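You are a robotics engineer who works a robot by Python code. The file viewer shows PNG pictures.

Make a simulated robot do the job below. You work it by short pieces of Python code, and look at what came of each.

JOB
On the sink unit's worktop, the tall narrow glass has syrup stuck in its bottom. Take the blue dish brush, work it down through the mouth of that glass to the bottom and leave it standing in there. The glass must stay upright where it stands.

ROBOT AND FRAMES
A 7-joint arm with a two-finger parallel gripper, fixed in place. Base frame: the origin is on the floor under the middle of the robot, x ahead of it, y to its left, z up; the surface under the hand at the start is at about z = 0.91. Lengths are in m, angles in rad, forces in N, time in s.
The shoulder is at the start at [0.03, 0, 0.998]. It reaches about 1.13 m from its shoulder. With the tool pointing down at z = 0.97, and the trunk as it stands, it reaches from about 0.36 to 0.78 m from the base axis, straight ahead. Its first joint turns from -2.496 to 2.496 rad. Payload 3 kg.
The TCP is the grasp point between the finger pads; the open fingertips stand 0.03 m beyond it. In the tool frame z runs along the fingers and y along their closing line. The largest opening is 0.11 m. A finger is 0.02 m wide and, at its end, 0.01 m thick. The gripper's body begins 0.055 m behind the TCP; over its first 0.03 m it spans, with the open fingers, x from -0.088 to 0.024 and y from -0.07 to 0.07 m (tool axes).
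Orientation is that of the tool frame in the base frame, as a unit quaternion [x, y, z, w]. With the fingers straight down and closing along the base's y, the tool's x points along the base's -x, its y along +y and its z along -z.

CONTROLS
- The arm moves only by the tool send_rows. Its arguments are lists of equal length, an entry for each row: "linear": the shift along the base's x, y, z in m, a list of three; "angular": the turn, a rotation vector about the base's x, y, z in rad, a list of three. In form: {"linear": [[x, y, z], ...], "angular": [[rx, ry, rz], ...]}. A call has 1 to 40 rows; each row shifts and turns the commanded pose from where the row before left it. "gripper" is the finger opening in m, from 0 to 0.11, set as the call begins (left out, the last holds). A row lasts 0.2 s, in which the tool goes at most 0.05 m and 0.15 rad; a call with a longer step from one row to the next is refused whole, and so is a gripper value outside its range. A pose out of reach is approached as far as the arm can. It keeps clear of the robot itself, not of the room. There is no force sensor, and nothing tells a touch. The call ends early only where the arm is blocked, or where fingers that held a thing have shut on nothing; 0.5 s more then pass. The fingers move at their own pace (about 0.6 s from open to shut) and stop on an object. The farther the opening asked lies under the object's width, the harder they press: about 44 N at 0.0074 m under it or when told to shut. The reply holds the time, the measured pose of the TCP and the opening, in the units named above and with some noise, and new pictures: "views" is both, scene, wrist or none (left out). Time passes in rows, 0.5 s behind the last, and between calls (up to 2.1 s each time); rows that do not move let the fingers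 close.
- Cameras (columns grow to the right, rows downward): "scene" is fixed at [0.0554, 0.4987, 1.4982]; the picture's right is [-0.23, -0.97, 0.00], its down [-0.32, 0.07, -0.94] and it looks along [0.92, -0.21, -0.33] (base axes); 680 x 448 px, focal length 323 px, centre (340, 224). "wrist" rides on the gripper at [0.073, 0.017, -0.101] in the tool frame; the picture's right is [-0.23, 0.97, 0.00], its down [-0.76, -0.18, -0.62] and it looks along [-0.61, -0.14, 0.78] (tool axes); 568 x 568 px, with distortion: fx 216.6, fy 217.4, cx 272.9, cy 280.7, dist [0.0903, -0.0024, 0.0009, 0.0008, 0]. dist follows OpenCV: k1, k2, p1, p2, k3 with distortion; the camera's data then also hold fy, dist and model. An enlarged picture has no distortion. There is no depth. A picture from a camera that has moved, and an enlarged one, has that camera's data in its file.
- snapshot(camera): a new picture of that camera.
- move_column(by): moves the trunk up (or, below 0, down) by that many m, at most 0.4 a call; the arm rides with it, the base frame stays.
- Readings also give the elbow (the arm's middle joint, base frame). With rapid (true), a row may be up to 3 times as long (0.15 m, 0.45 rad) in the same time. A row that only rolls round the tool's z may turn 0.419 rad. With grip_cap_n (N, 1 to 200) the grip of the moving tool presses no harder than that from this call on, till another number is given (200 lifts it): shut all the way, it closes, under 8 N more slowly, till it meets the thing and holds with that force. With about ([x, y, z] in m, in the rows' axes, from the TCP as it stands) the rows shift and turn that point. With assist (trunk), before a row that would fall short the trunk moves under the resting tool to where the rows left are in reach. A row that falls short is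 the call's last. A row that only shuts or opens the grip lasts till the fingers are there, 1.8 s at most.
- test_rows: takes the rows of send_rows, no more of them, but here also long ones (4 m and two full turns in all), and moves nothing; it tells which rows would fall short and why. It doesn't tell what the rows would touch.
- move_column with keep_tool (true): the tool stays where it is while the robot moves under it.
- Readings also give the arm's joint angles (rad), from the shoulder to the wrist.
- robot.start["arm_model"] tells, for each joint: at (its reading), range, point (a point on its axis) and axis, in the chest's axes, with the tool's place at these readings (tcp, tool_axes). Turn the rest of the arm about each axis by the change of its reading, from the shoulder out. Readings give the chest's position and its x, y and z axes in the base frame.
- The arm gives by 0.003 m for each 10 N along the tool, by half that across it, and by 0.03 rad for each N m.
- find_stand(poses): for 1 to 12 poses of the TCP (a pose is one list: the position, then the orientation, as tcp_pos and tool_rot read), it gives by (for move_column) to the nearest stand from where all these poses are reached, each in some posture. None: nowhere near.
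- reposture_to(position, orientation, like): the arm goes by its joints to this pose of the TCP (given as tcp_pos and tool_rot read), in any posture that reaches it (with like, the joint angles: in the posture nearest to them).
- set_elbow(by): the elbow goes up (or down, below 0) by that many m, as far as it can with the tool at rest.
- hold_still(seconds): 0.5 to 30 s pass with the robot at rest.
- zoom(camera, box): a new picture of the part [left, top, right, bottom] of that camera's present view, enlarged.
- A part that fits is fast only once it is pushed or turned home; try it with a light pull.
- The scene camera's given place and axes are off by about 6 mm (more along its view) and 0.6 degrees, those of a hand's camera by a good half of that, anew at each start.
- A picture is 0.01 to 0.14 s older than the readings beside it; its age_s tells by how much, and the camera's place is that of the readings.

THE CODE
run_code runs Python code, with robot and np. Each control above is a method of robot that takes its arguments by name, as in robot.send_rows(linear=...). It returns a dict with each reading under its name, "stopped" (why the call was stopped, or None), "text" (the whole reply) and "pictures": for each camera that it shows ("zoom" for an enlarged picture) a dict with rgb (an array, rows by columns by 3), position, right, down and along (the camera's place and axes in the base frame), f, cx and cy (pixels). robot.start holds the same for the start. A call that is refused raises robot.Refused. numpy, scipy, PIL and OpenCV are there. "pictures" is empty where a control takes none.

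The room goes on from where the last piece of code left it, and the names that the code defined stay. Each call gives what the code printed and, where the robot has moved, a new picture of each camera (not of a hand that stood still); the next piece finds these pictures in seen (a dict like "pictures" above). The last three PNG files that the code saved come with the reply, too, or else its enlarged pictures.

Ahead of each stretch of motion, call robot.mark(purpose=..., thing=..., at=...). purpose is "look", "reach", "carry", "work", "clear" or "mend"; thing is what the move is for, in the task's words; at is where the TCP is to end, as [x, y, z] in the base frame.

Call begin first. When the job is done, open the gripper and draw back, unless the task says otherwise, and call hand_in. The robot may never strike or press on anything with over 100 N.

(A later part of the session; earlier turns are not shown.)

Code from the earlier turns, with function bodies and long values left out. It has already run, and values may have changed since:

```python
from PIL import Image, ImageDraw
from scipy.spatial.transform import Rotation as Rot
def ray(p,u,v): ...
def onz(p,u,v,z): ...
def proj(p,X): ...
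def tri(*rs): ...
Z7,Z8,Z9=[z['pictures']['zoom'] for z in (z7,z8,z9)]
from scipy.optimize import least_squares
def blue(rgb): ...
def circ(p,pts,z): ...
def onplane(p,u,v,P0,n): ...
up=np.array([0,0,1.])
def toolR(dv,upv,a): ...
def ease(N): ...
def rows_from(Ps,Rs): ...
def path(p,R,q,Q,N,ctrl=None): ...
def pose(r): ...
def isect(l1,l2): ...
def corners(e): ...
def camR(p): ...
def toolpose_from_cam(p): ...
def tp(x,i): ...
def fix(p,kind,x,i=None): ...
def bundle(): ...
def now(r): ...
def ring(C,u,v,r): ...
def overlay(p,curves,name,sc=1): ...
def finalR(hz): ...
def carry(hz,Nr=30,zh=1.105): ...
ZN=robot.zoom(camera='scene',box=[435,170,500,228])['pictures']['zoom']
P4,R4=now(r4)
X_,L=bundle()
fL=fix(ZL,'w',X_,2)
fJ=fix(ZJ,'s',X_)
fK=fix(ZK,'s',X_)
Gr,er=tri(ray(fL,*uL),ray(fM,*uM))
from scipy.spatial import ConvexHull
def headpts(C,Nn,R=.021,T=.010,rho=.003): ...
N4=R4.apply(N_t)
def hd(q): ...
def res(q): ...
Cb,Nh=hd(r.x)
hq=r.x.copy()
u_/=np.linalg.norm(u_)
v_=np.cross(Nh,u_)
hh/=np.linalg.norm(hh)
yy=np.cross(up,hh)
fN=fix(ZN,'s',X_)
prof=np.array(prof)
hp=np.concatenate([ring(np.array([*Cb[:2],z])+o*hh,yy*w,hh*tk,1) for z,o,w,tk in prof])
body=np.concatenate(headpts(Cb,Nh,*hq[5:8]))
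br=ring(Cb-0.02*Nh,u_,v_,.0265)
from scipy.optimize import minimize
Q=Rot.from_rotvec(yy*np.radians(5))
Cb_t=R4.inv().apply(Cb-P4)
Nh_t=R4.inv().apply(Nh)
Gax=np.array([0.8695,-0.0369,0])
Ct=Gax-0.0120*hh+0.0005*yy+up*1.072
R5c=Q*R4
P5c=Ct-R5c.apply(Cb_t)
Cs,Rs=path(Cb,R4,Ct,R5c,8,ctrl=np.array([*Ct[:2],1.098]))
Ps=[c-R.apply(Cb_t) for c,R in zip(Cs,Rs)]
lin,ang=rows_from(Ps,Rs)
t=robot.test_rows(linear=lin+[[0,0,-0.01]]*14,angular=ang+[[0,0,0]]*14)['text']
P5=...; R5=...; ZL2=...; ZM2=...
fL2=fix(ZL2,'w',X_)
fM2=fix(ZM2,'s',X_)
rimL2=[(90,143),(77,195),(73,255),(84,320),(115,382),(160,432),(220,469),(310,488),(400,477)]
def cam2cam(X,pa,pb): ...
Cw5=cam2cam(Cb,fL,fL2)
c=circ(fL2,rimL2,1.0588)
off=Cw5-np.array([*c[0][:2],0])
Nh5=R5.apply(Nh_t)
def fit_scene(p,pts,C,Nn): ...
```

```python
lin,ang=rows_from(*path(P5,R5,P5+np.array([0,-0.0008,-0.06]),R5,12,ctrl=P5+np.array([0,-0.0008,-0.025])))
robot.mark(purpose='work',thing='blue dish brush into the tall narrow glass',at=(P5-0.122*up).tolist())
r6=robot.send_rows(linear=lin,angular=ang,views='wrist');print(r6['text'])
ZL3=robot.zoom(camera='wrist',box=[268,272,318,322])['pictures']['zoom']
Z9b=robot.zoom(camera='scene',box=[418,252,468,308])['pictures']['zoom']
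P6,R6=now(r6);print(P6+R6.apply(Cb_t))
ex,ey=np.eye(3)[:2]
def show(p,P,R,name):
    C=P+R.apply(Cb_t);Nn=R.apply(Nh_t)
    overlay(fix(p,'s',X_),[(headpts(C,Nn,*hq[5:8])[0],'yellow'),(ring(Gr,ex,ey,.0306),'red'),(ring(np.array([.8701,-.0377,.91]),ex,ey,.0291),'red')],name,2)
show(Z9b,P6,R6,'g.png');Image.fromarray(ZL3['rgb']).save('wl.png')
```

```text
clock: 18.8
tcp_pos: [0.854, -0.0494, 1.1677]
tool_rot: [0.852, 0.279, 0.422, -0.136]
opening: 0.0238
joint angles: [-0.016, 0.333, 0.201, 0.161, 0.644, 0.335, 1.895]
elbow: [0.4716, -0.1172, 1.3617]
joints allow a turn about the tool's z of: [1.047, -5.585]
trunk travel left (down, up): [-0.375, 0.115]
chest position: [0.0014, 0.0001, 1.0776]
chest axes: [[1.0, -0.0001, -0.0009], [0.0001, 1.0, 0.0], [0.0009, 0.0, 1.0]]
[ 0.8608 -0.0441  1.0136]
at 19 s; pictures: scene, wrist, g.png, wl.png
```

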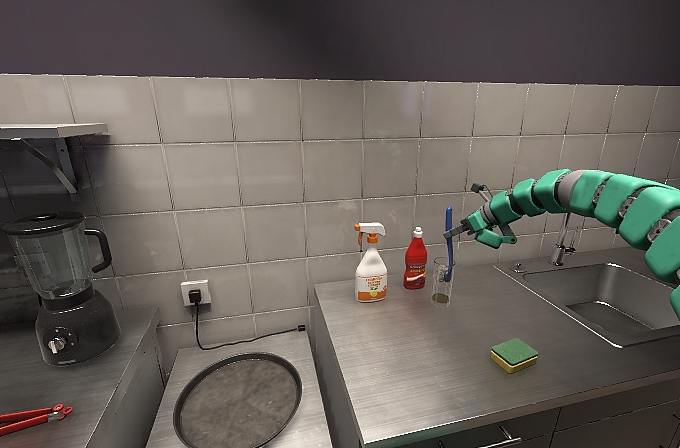

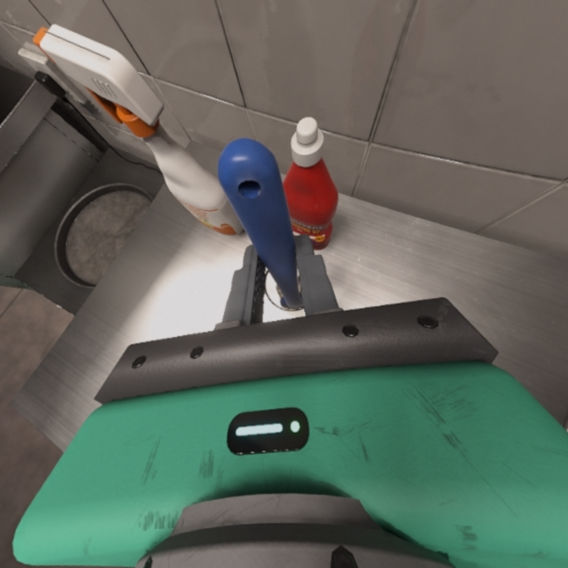

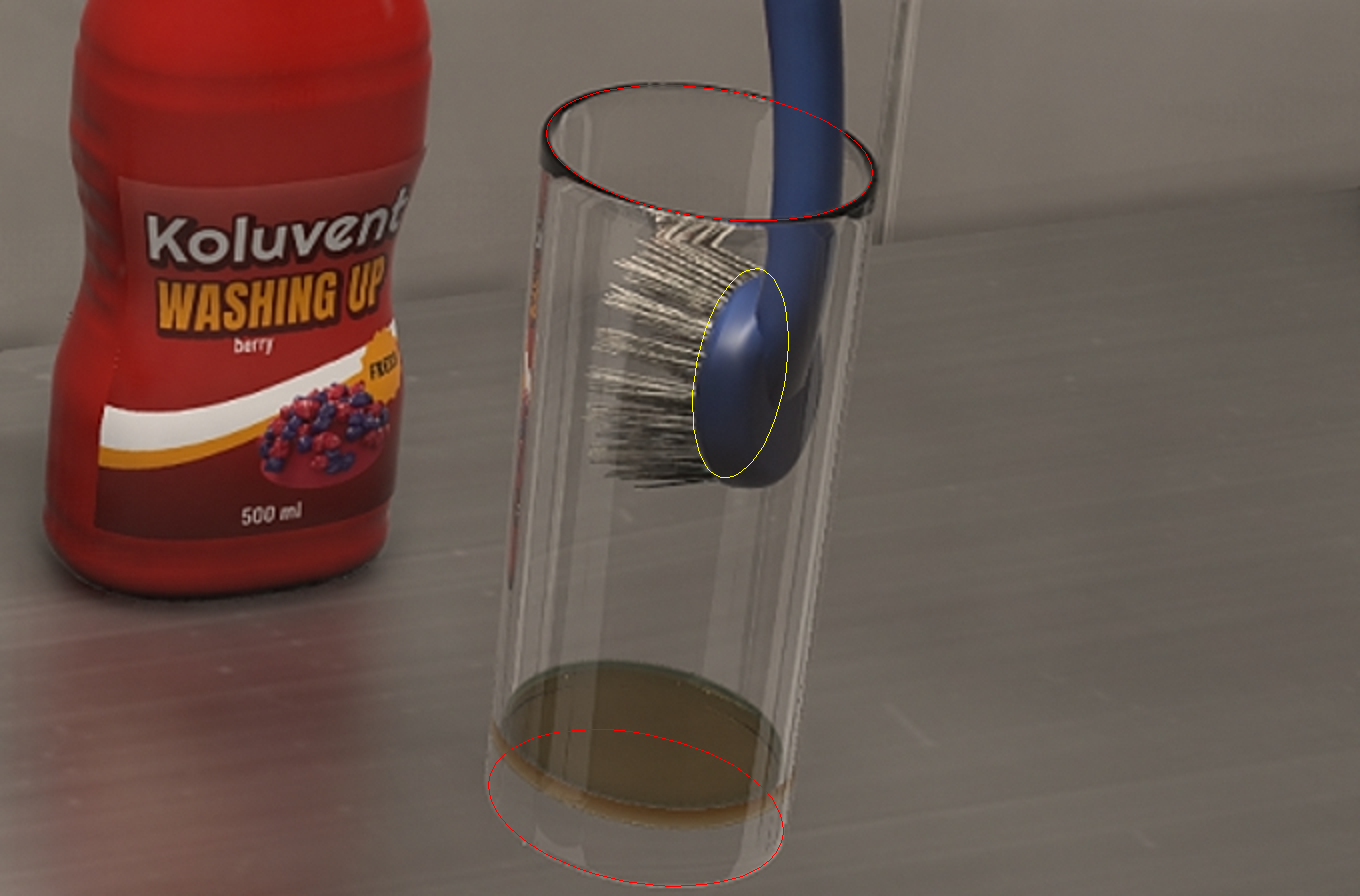

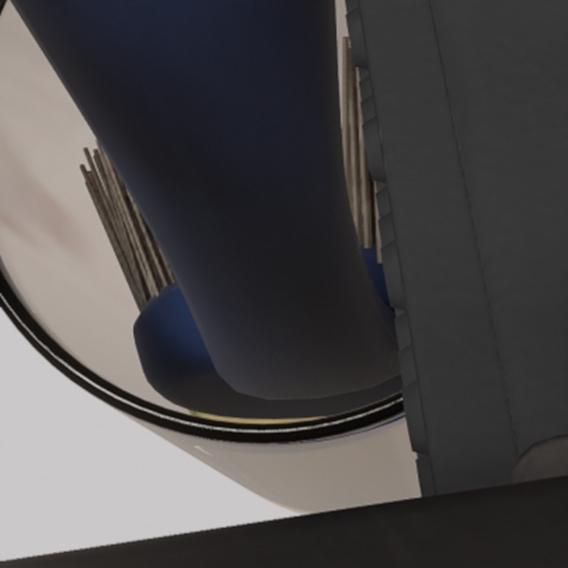

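```python
dP=np.array([-0.001,-0.0003,-0.061])
lin,ang=rows_from(*path(P6,R6,P6+dP,R6,13))
robot.mark(purpose='work',thing='blue dish brush into the tall narrow glass',at=(P6+dP).tolist())
r7=robot.send_rows(linear=lin,angular=ang,views='wrist');print(r7['text'])
ZL4=robot.zoom(camera='wrist',box=[268,272,318,322])['pictures']['zoom']
Z9c=robot.zoom(camera='scene',box=[418,252,468,308])['pictures']['zoom']
P7,R7=now(r7);print(P7+R7.apply(Cb_t))
show(Z9c,P7,R7,'g.png');Image.fromarray(ZL4['rgb']).save('wl.png')
```

```text
clock: 21.5
tcp_pos: [0.8505, -0.0501, 1.1109]
tool_rot: [0.849, 0.277, 0.429, -0.137]
opening: 0.0238
joint angles: [-0.061, 0.344, 0.244, 0.188, 0.705, 0.302, 1.742]
elbow: [0.475, -0.1191, 1.331]
joints allow a turn about the tool's z of: [1.222, -5.411]
trunk travel left (down, up): [-0.375, 0.115]
chest position: [-0.0005, 0.0007, 1.078]
chest axes: [[1.0, 0.0, 0.0001], [0.0, 1.0, 0.0], [-0.0001, 0.0, 1.0]]
[ 0.8596 -0.0439  0.9569]
at 22 s; pictures: scene, wrist, g.png, wl.png
```

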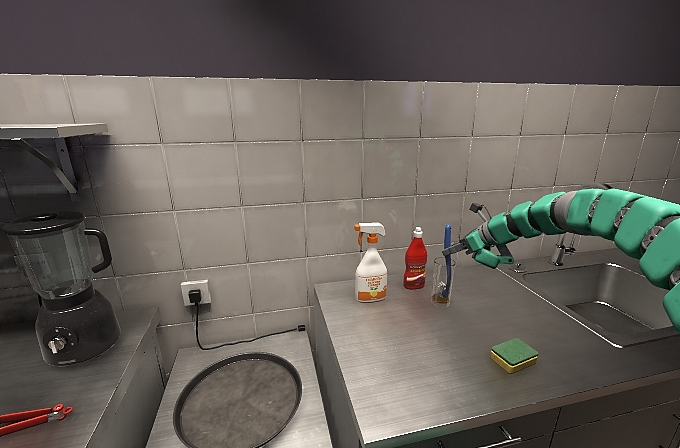

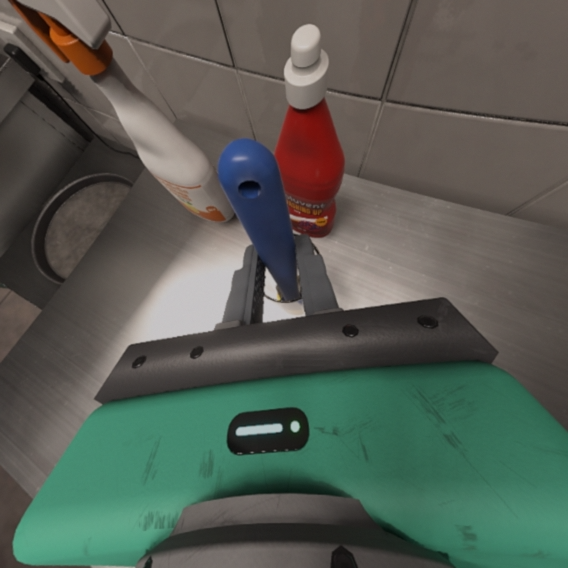

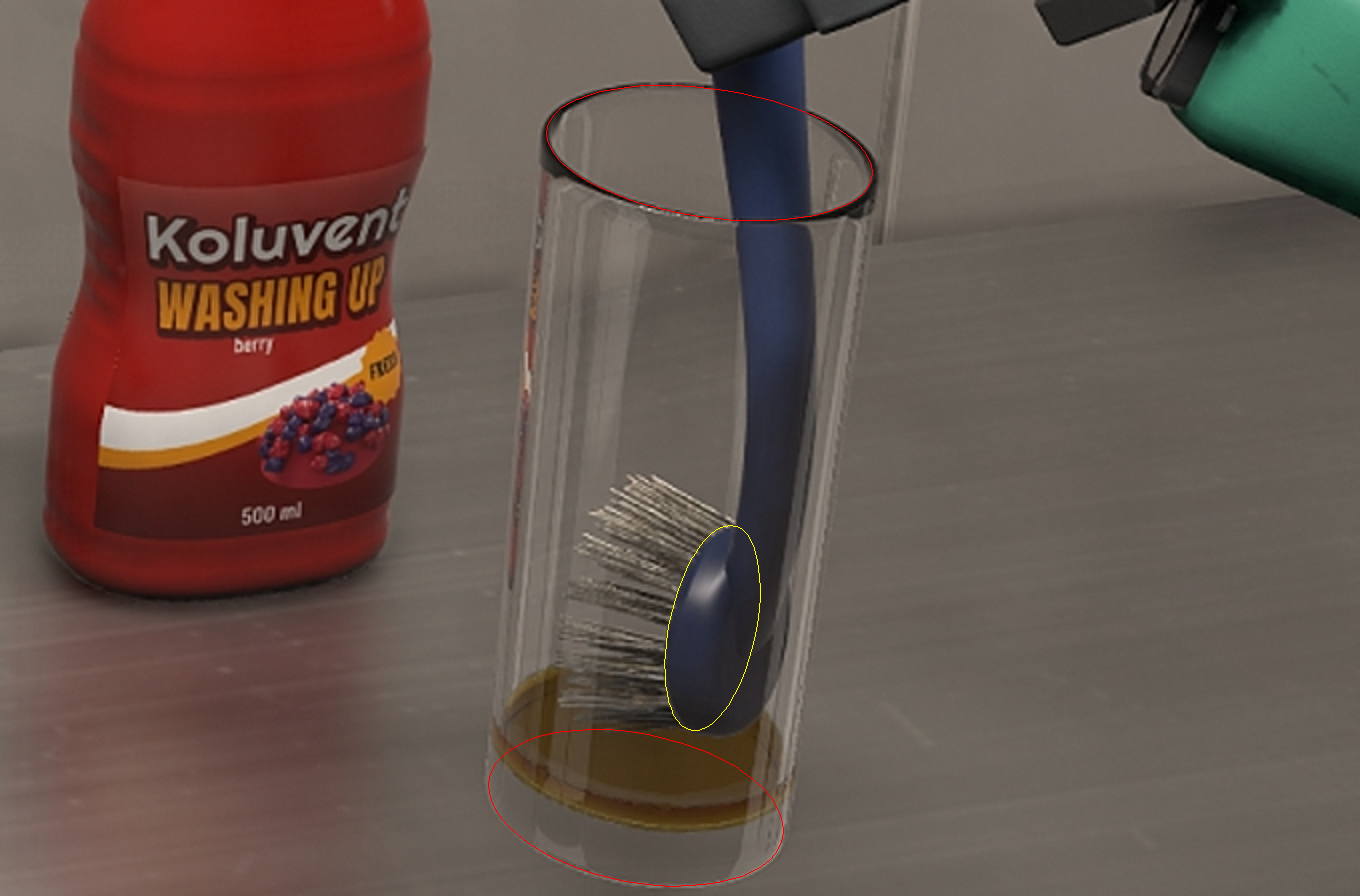

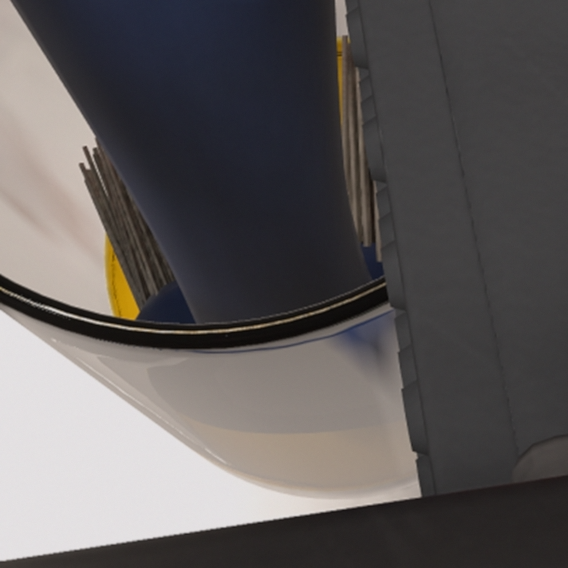

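```python
ZO=robot.zoom(camera='scene',box=[427,282,455,306])['pictures']['zoom']
C7=P7+R7.apply(Cb_t);N7=R7.apply(Nh_t);u7=np.cross(N7,up);u7/=np.linalg.norm(u7);v7=np.cross(N7,u7)
b7=ring(C7-0.02*N7,u7,v7,.0265);print('lowest bristle',b7[:,2].min(),'lowest plastic',np.concatenate(headpts(C7,N7,*hq[5:8]))[:,2].min())
overlay(fix(ZO,'s',X_),[(b7,'lime'),(ring(np.array([.8693,-.0368,.928]),ex,ey,.028),'red')],'b.png',2)
Image.fromarray(np.concatenate([Z9['rgb'][290:448,220:430],Z9c['rgb'][290:448,220:430]],1)).resize((420*4,158*4),Image.BICUBIC).save('cmp.png')
ZP=robot.zoom(camera='scene',box=[390,190,530,315])['pictures']['zoom'];Image.fromarray(ZP['rgb']).save('all.png')
```

```text
lowest bristle 0.9282686967440681 lowest plastic 0.9361750865509983
at 22 s; pictures: b.png, cmp.png, all.png
```

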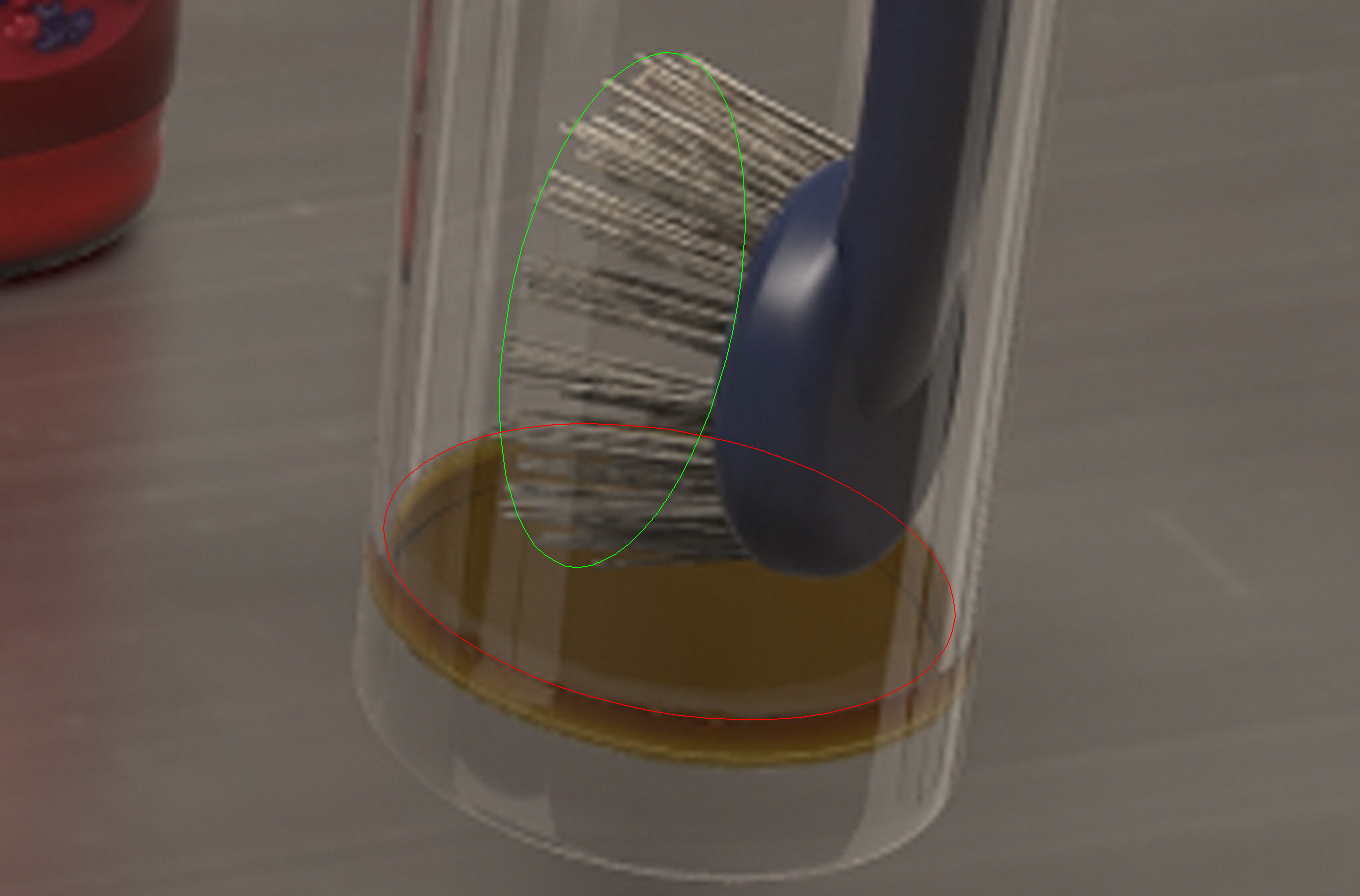

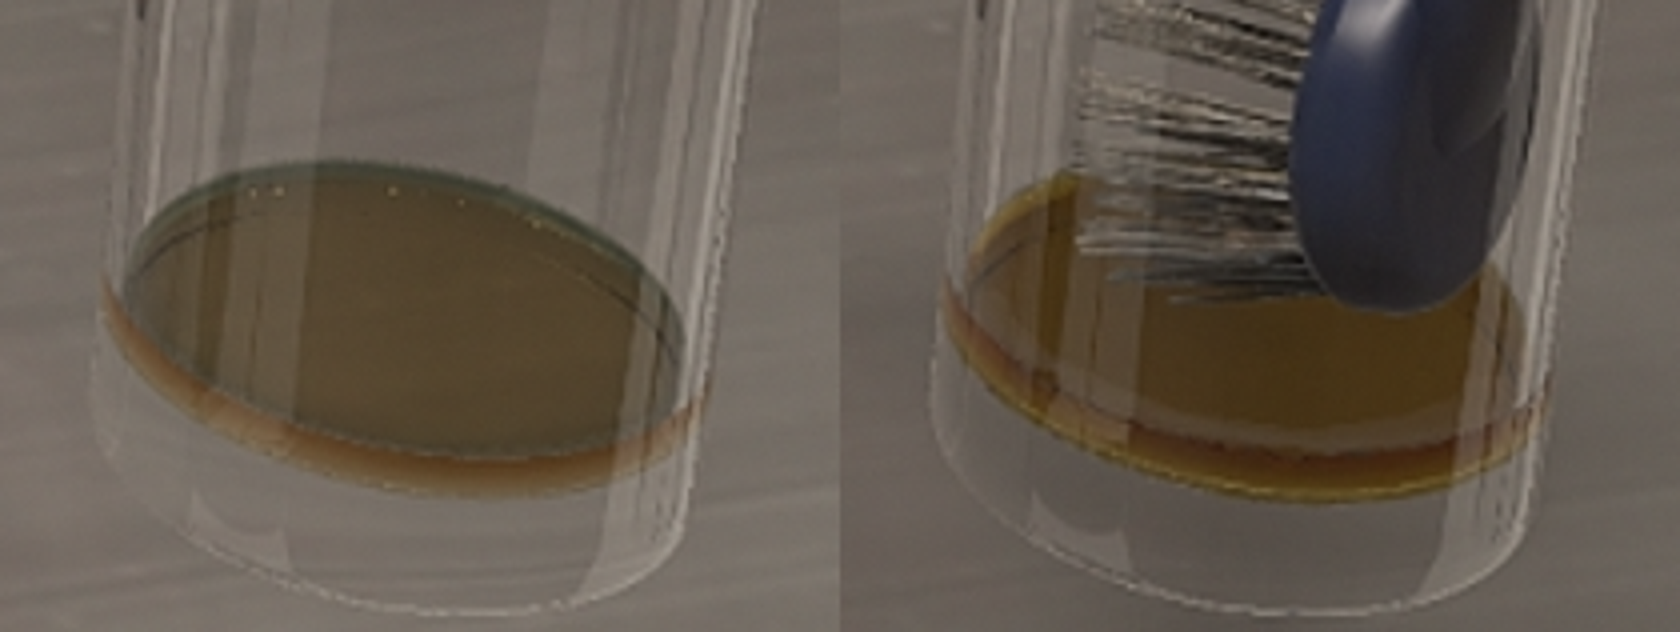

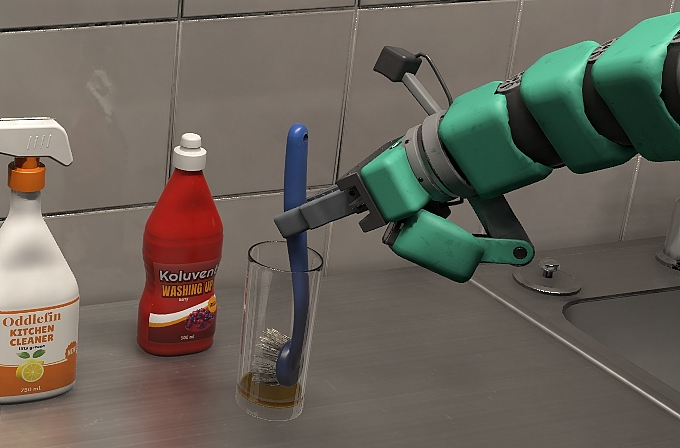

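```python
tz=R7.apply([0,0,1]);Pend=P7-0.14*tz
lin,ang=rows_from(*path(P7,R7,Pend,R7,9))
lin=[[0,0,0]]*3+lin;ang=[[0,0,0]]*3+ang
t=robot.test_rows(linear=lin,angular=ang)['text'];print(t)
if t.startswith('every'):
    robot.mark(purpose='clear',thing='blue dish brush',at=Pend.tolist())
    r8=robot.send_rows(linear=[[0,0,0.0035]],angular=[[0,0,0]]);print(r8['tcp_pos'],r8['stopped'])
    r9=robot.send_rows(linear=lin,angular=ang,gripper=0.085,views='both');print(r9['text'])
    Z9d=robot.zoom(camera='scene',box=[418,252,468,308])['pictures']['zoom'];show(Z9d,P7,R7,'g.png')
    ZQ=robot.zoom(camera='scene',box=[390,180,540,315])['pictures']['zoom'];Image.fromarray(ZQ['rgb']).save('all.png')
```

```text
every row is in reach
[0.8523, -0.05, 1.1102] None
clock: 25.3
tcp_pos: [0.7601, -0.1163, 1.1934]
tool_rot: [0.853, 0.278, 0.421, -0.136]
opening: 0.0852
joint angles: [0.086, 0.241, 0.255, 0.262, 0.552, 0.314, 1.738]
elbow: [0.386, -0.1757, 1.4191]
joints allow a turn about the tool's z of: [1.396, -4.712]
trunk travel left (down, up): [-0.375, 0.115]
chest position: [0.0005, 0.0005, 1.0775]
chest axes: [[1.0, 0.0, -0.0006], [0.0, 1.0, 0.0001], [0.0006, -0.0001, 1.0]]
at 25 s; pictures: scene, wrist, g.png, all.png
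```

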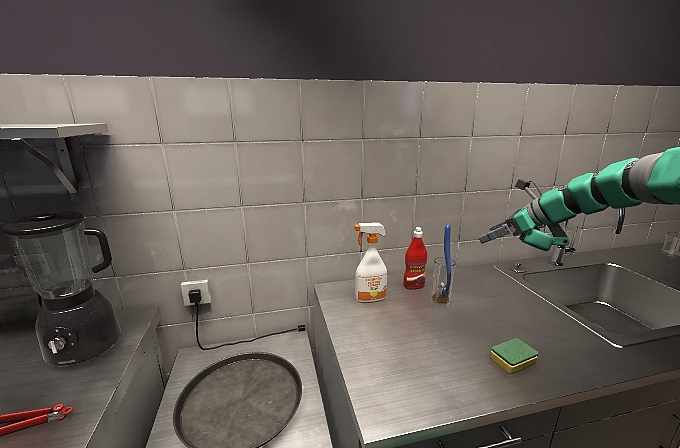

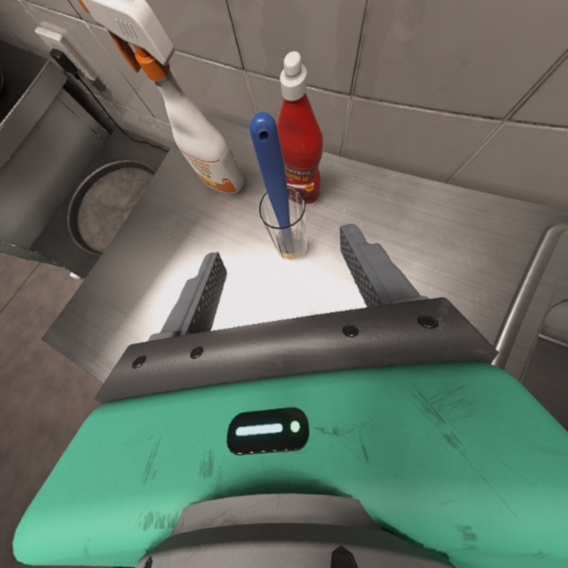

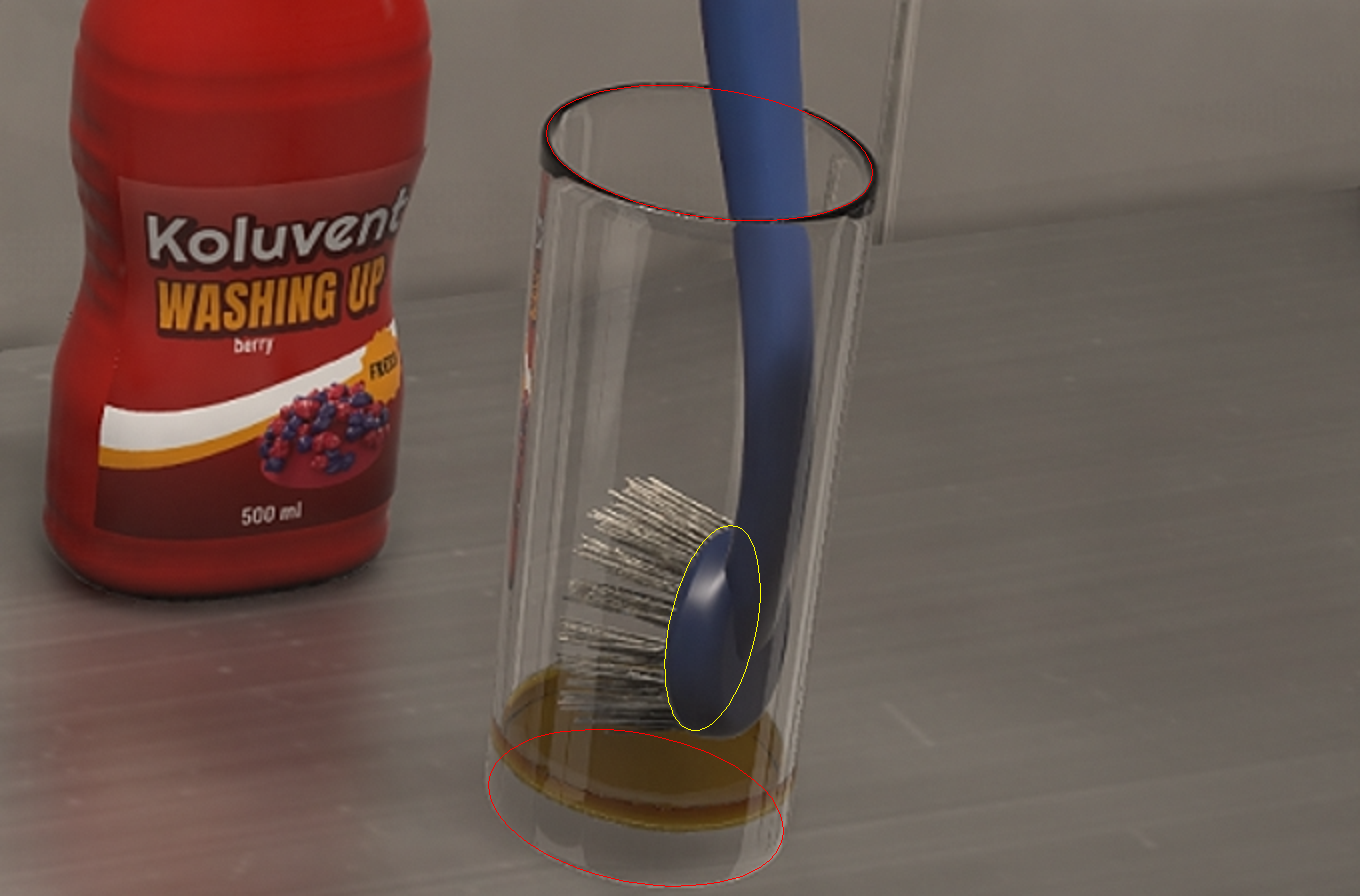

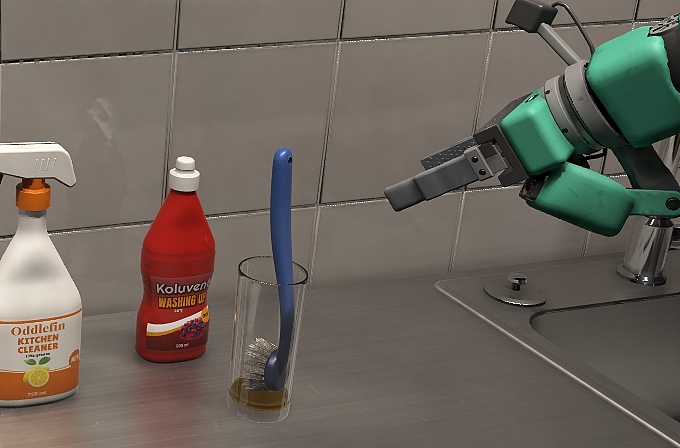

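```python
robot.hold_still(seconds=1.0)
ZR=robot.zoom(camera='wrist',box=[266,220,316,270])['pictures']['zoom']
ZS=robot.zoom(camera='scene',box=[427,282,455,306])['pictures']['zoom']
ZT=robot.zoom(camera='scene',box=[390,180,540,315])['pictures']['zoom']
for p in (ZQ,ZT):
    v,u=np.where(blue(p['rgb'])[140:250,250:320]);print(u.mean(),v.mean(),v.min())
overlay(fix(ZR,'w',X_),[(b7,'lime'),(ring(np.array([.8693,-.0368,.928]),ex,ey,.028),'red'),(ring(np.array([.8693,-.0368,.91]),ex,ey,.029),'red')],'wr.png',1)
Image.fromarray(ZR['rgb']).resize((1136,1136),Image.BICUBIC).save('wr0.png')
Image.fromarray(np.clip(ZS['rgb']*1.6,0,255).astype(np.uint8)).resize((1360,896),Image.BICUBIC).save('b.png')
```

```text
30.981873111782477 59.81722054380665 7
30.981909547738695 59.78492462311558 7
at 26 s; pictures: scene, wrist, wr.png, wr0.png, b.png
```

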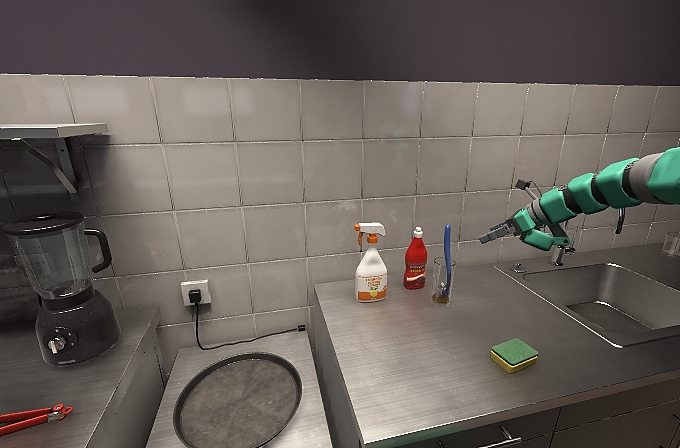

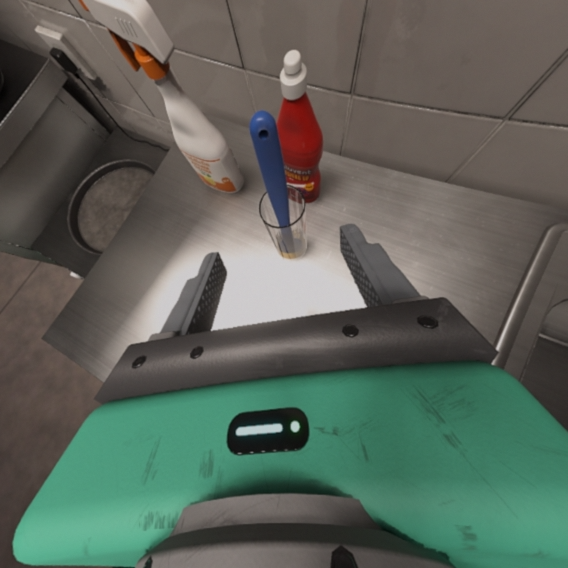

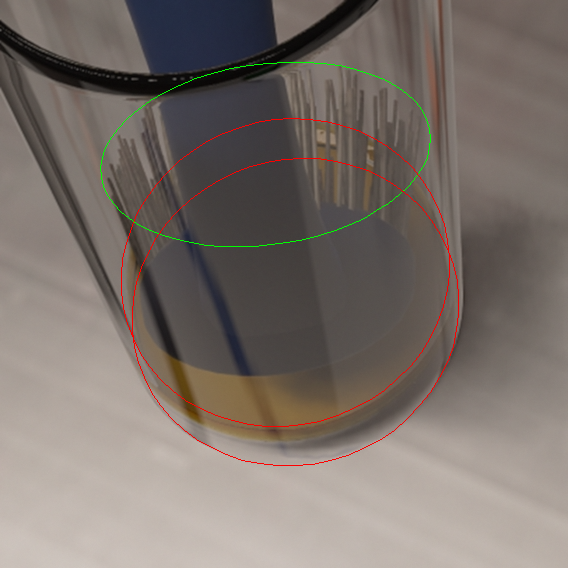

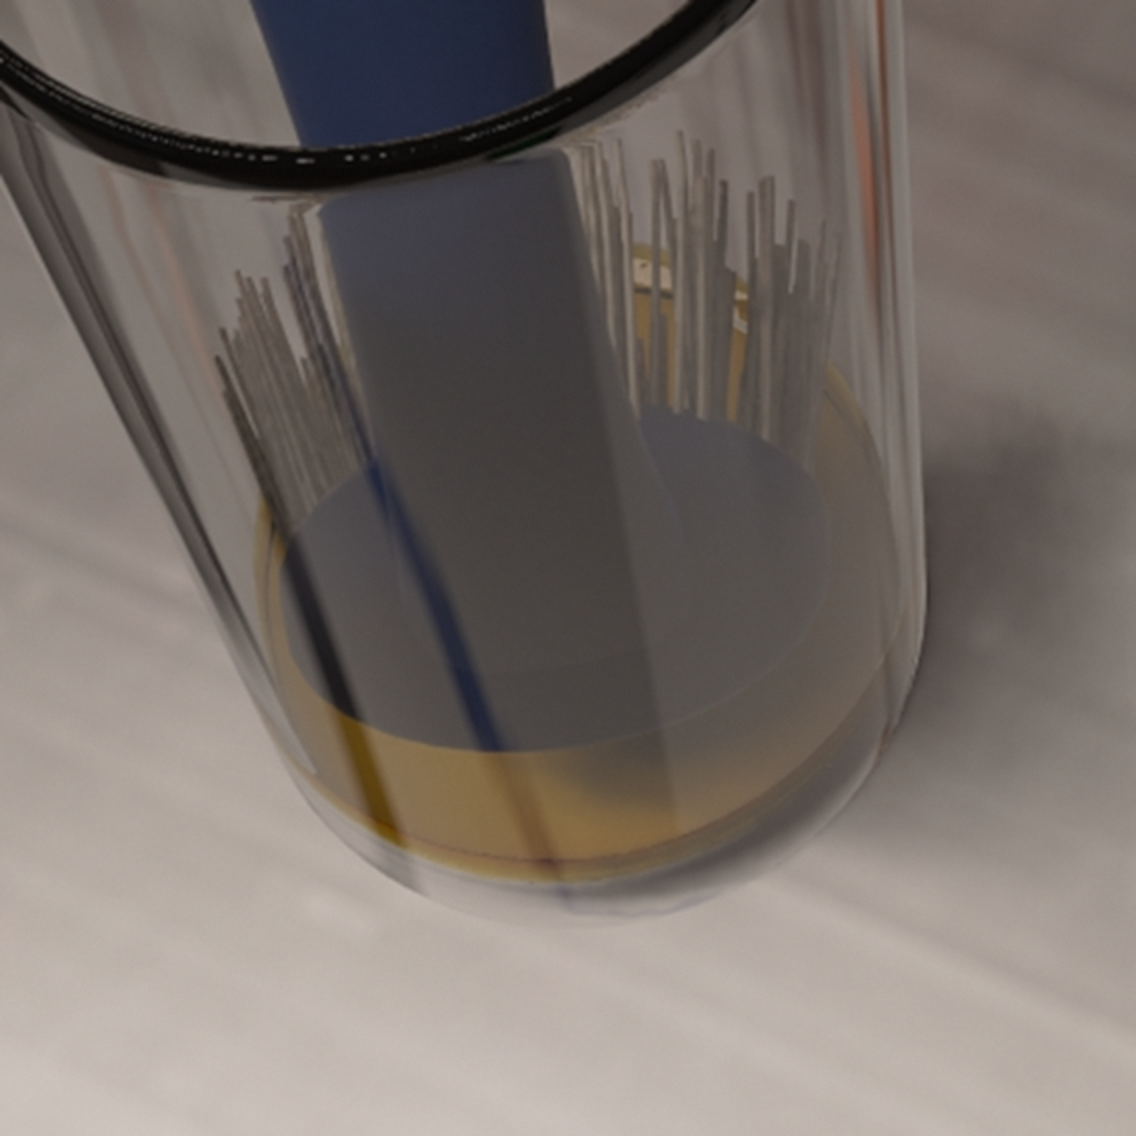

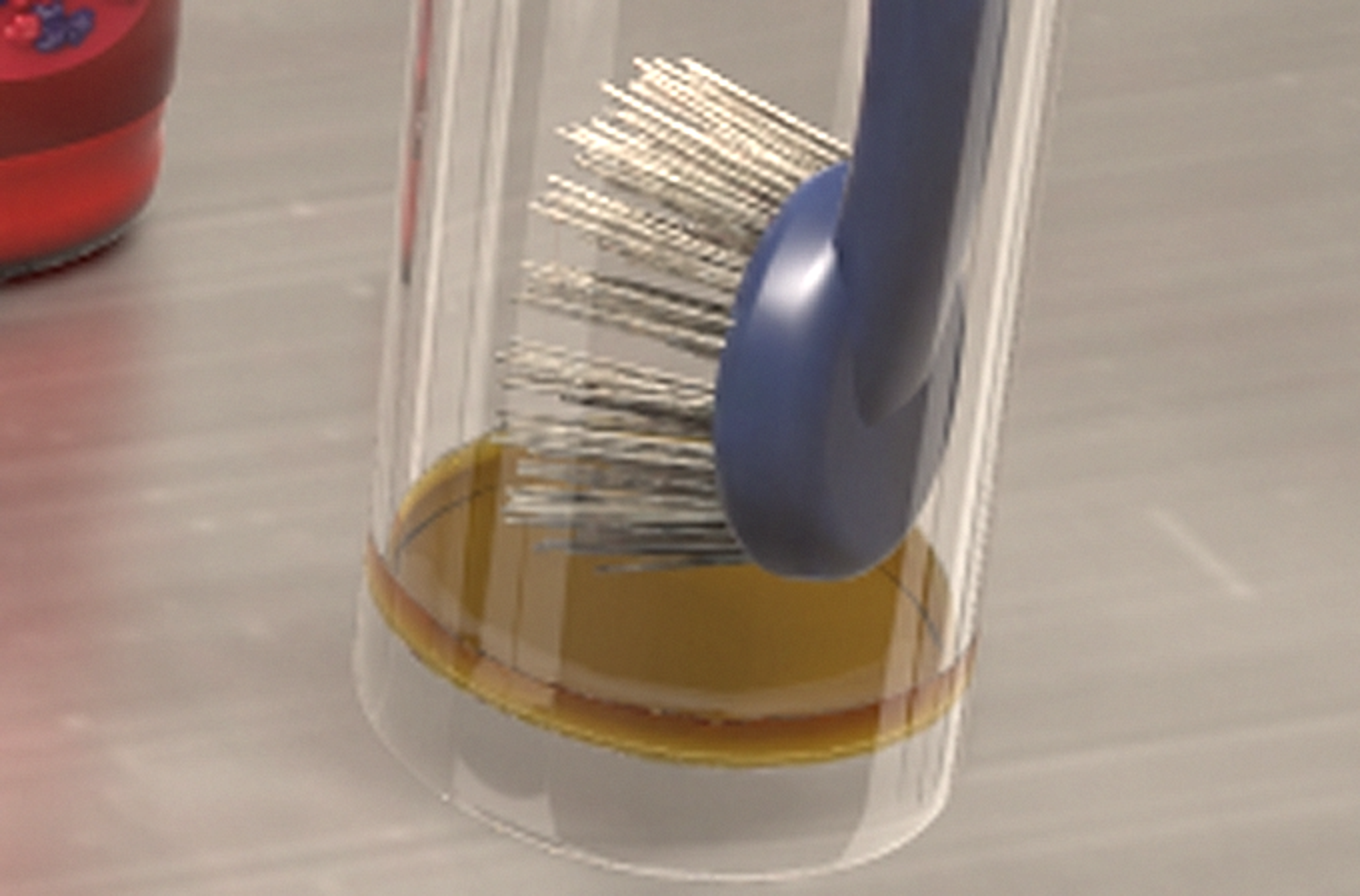

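Request:
hand_in()

```text
Handed in.
```

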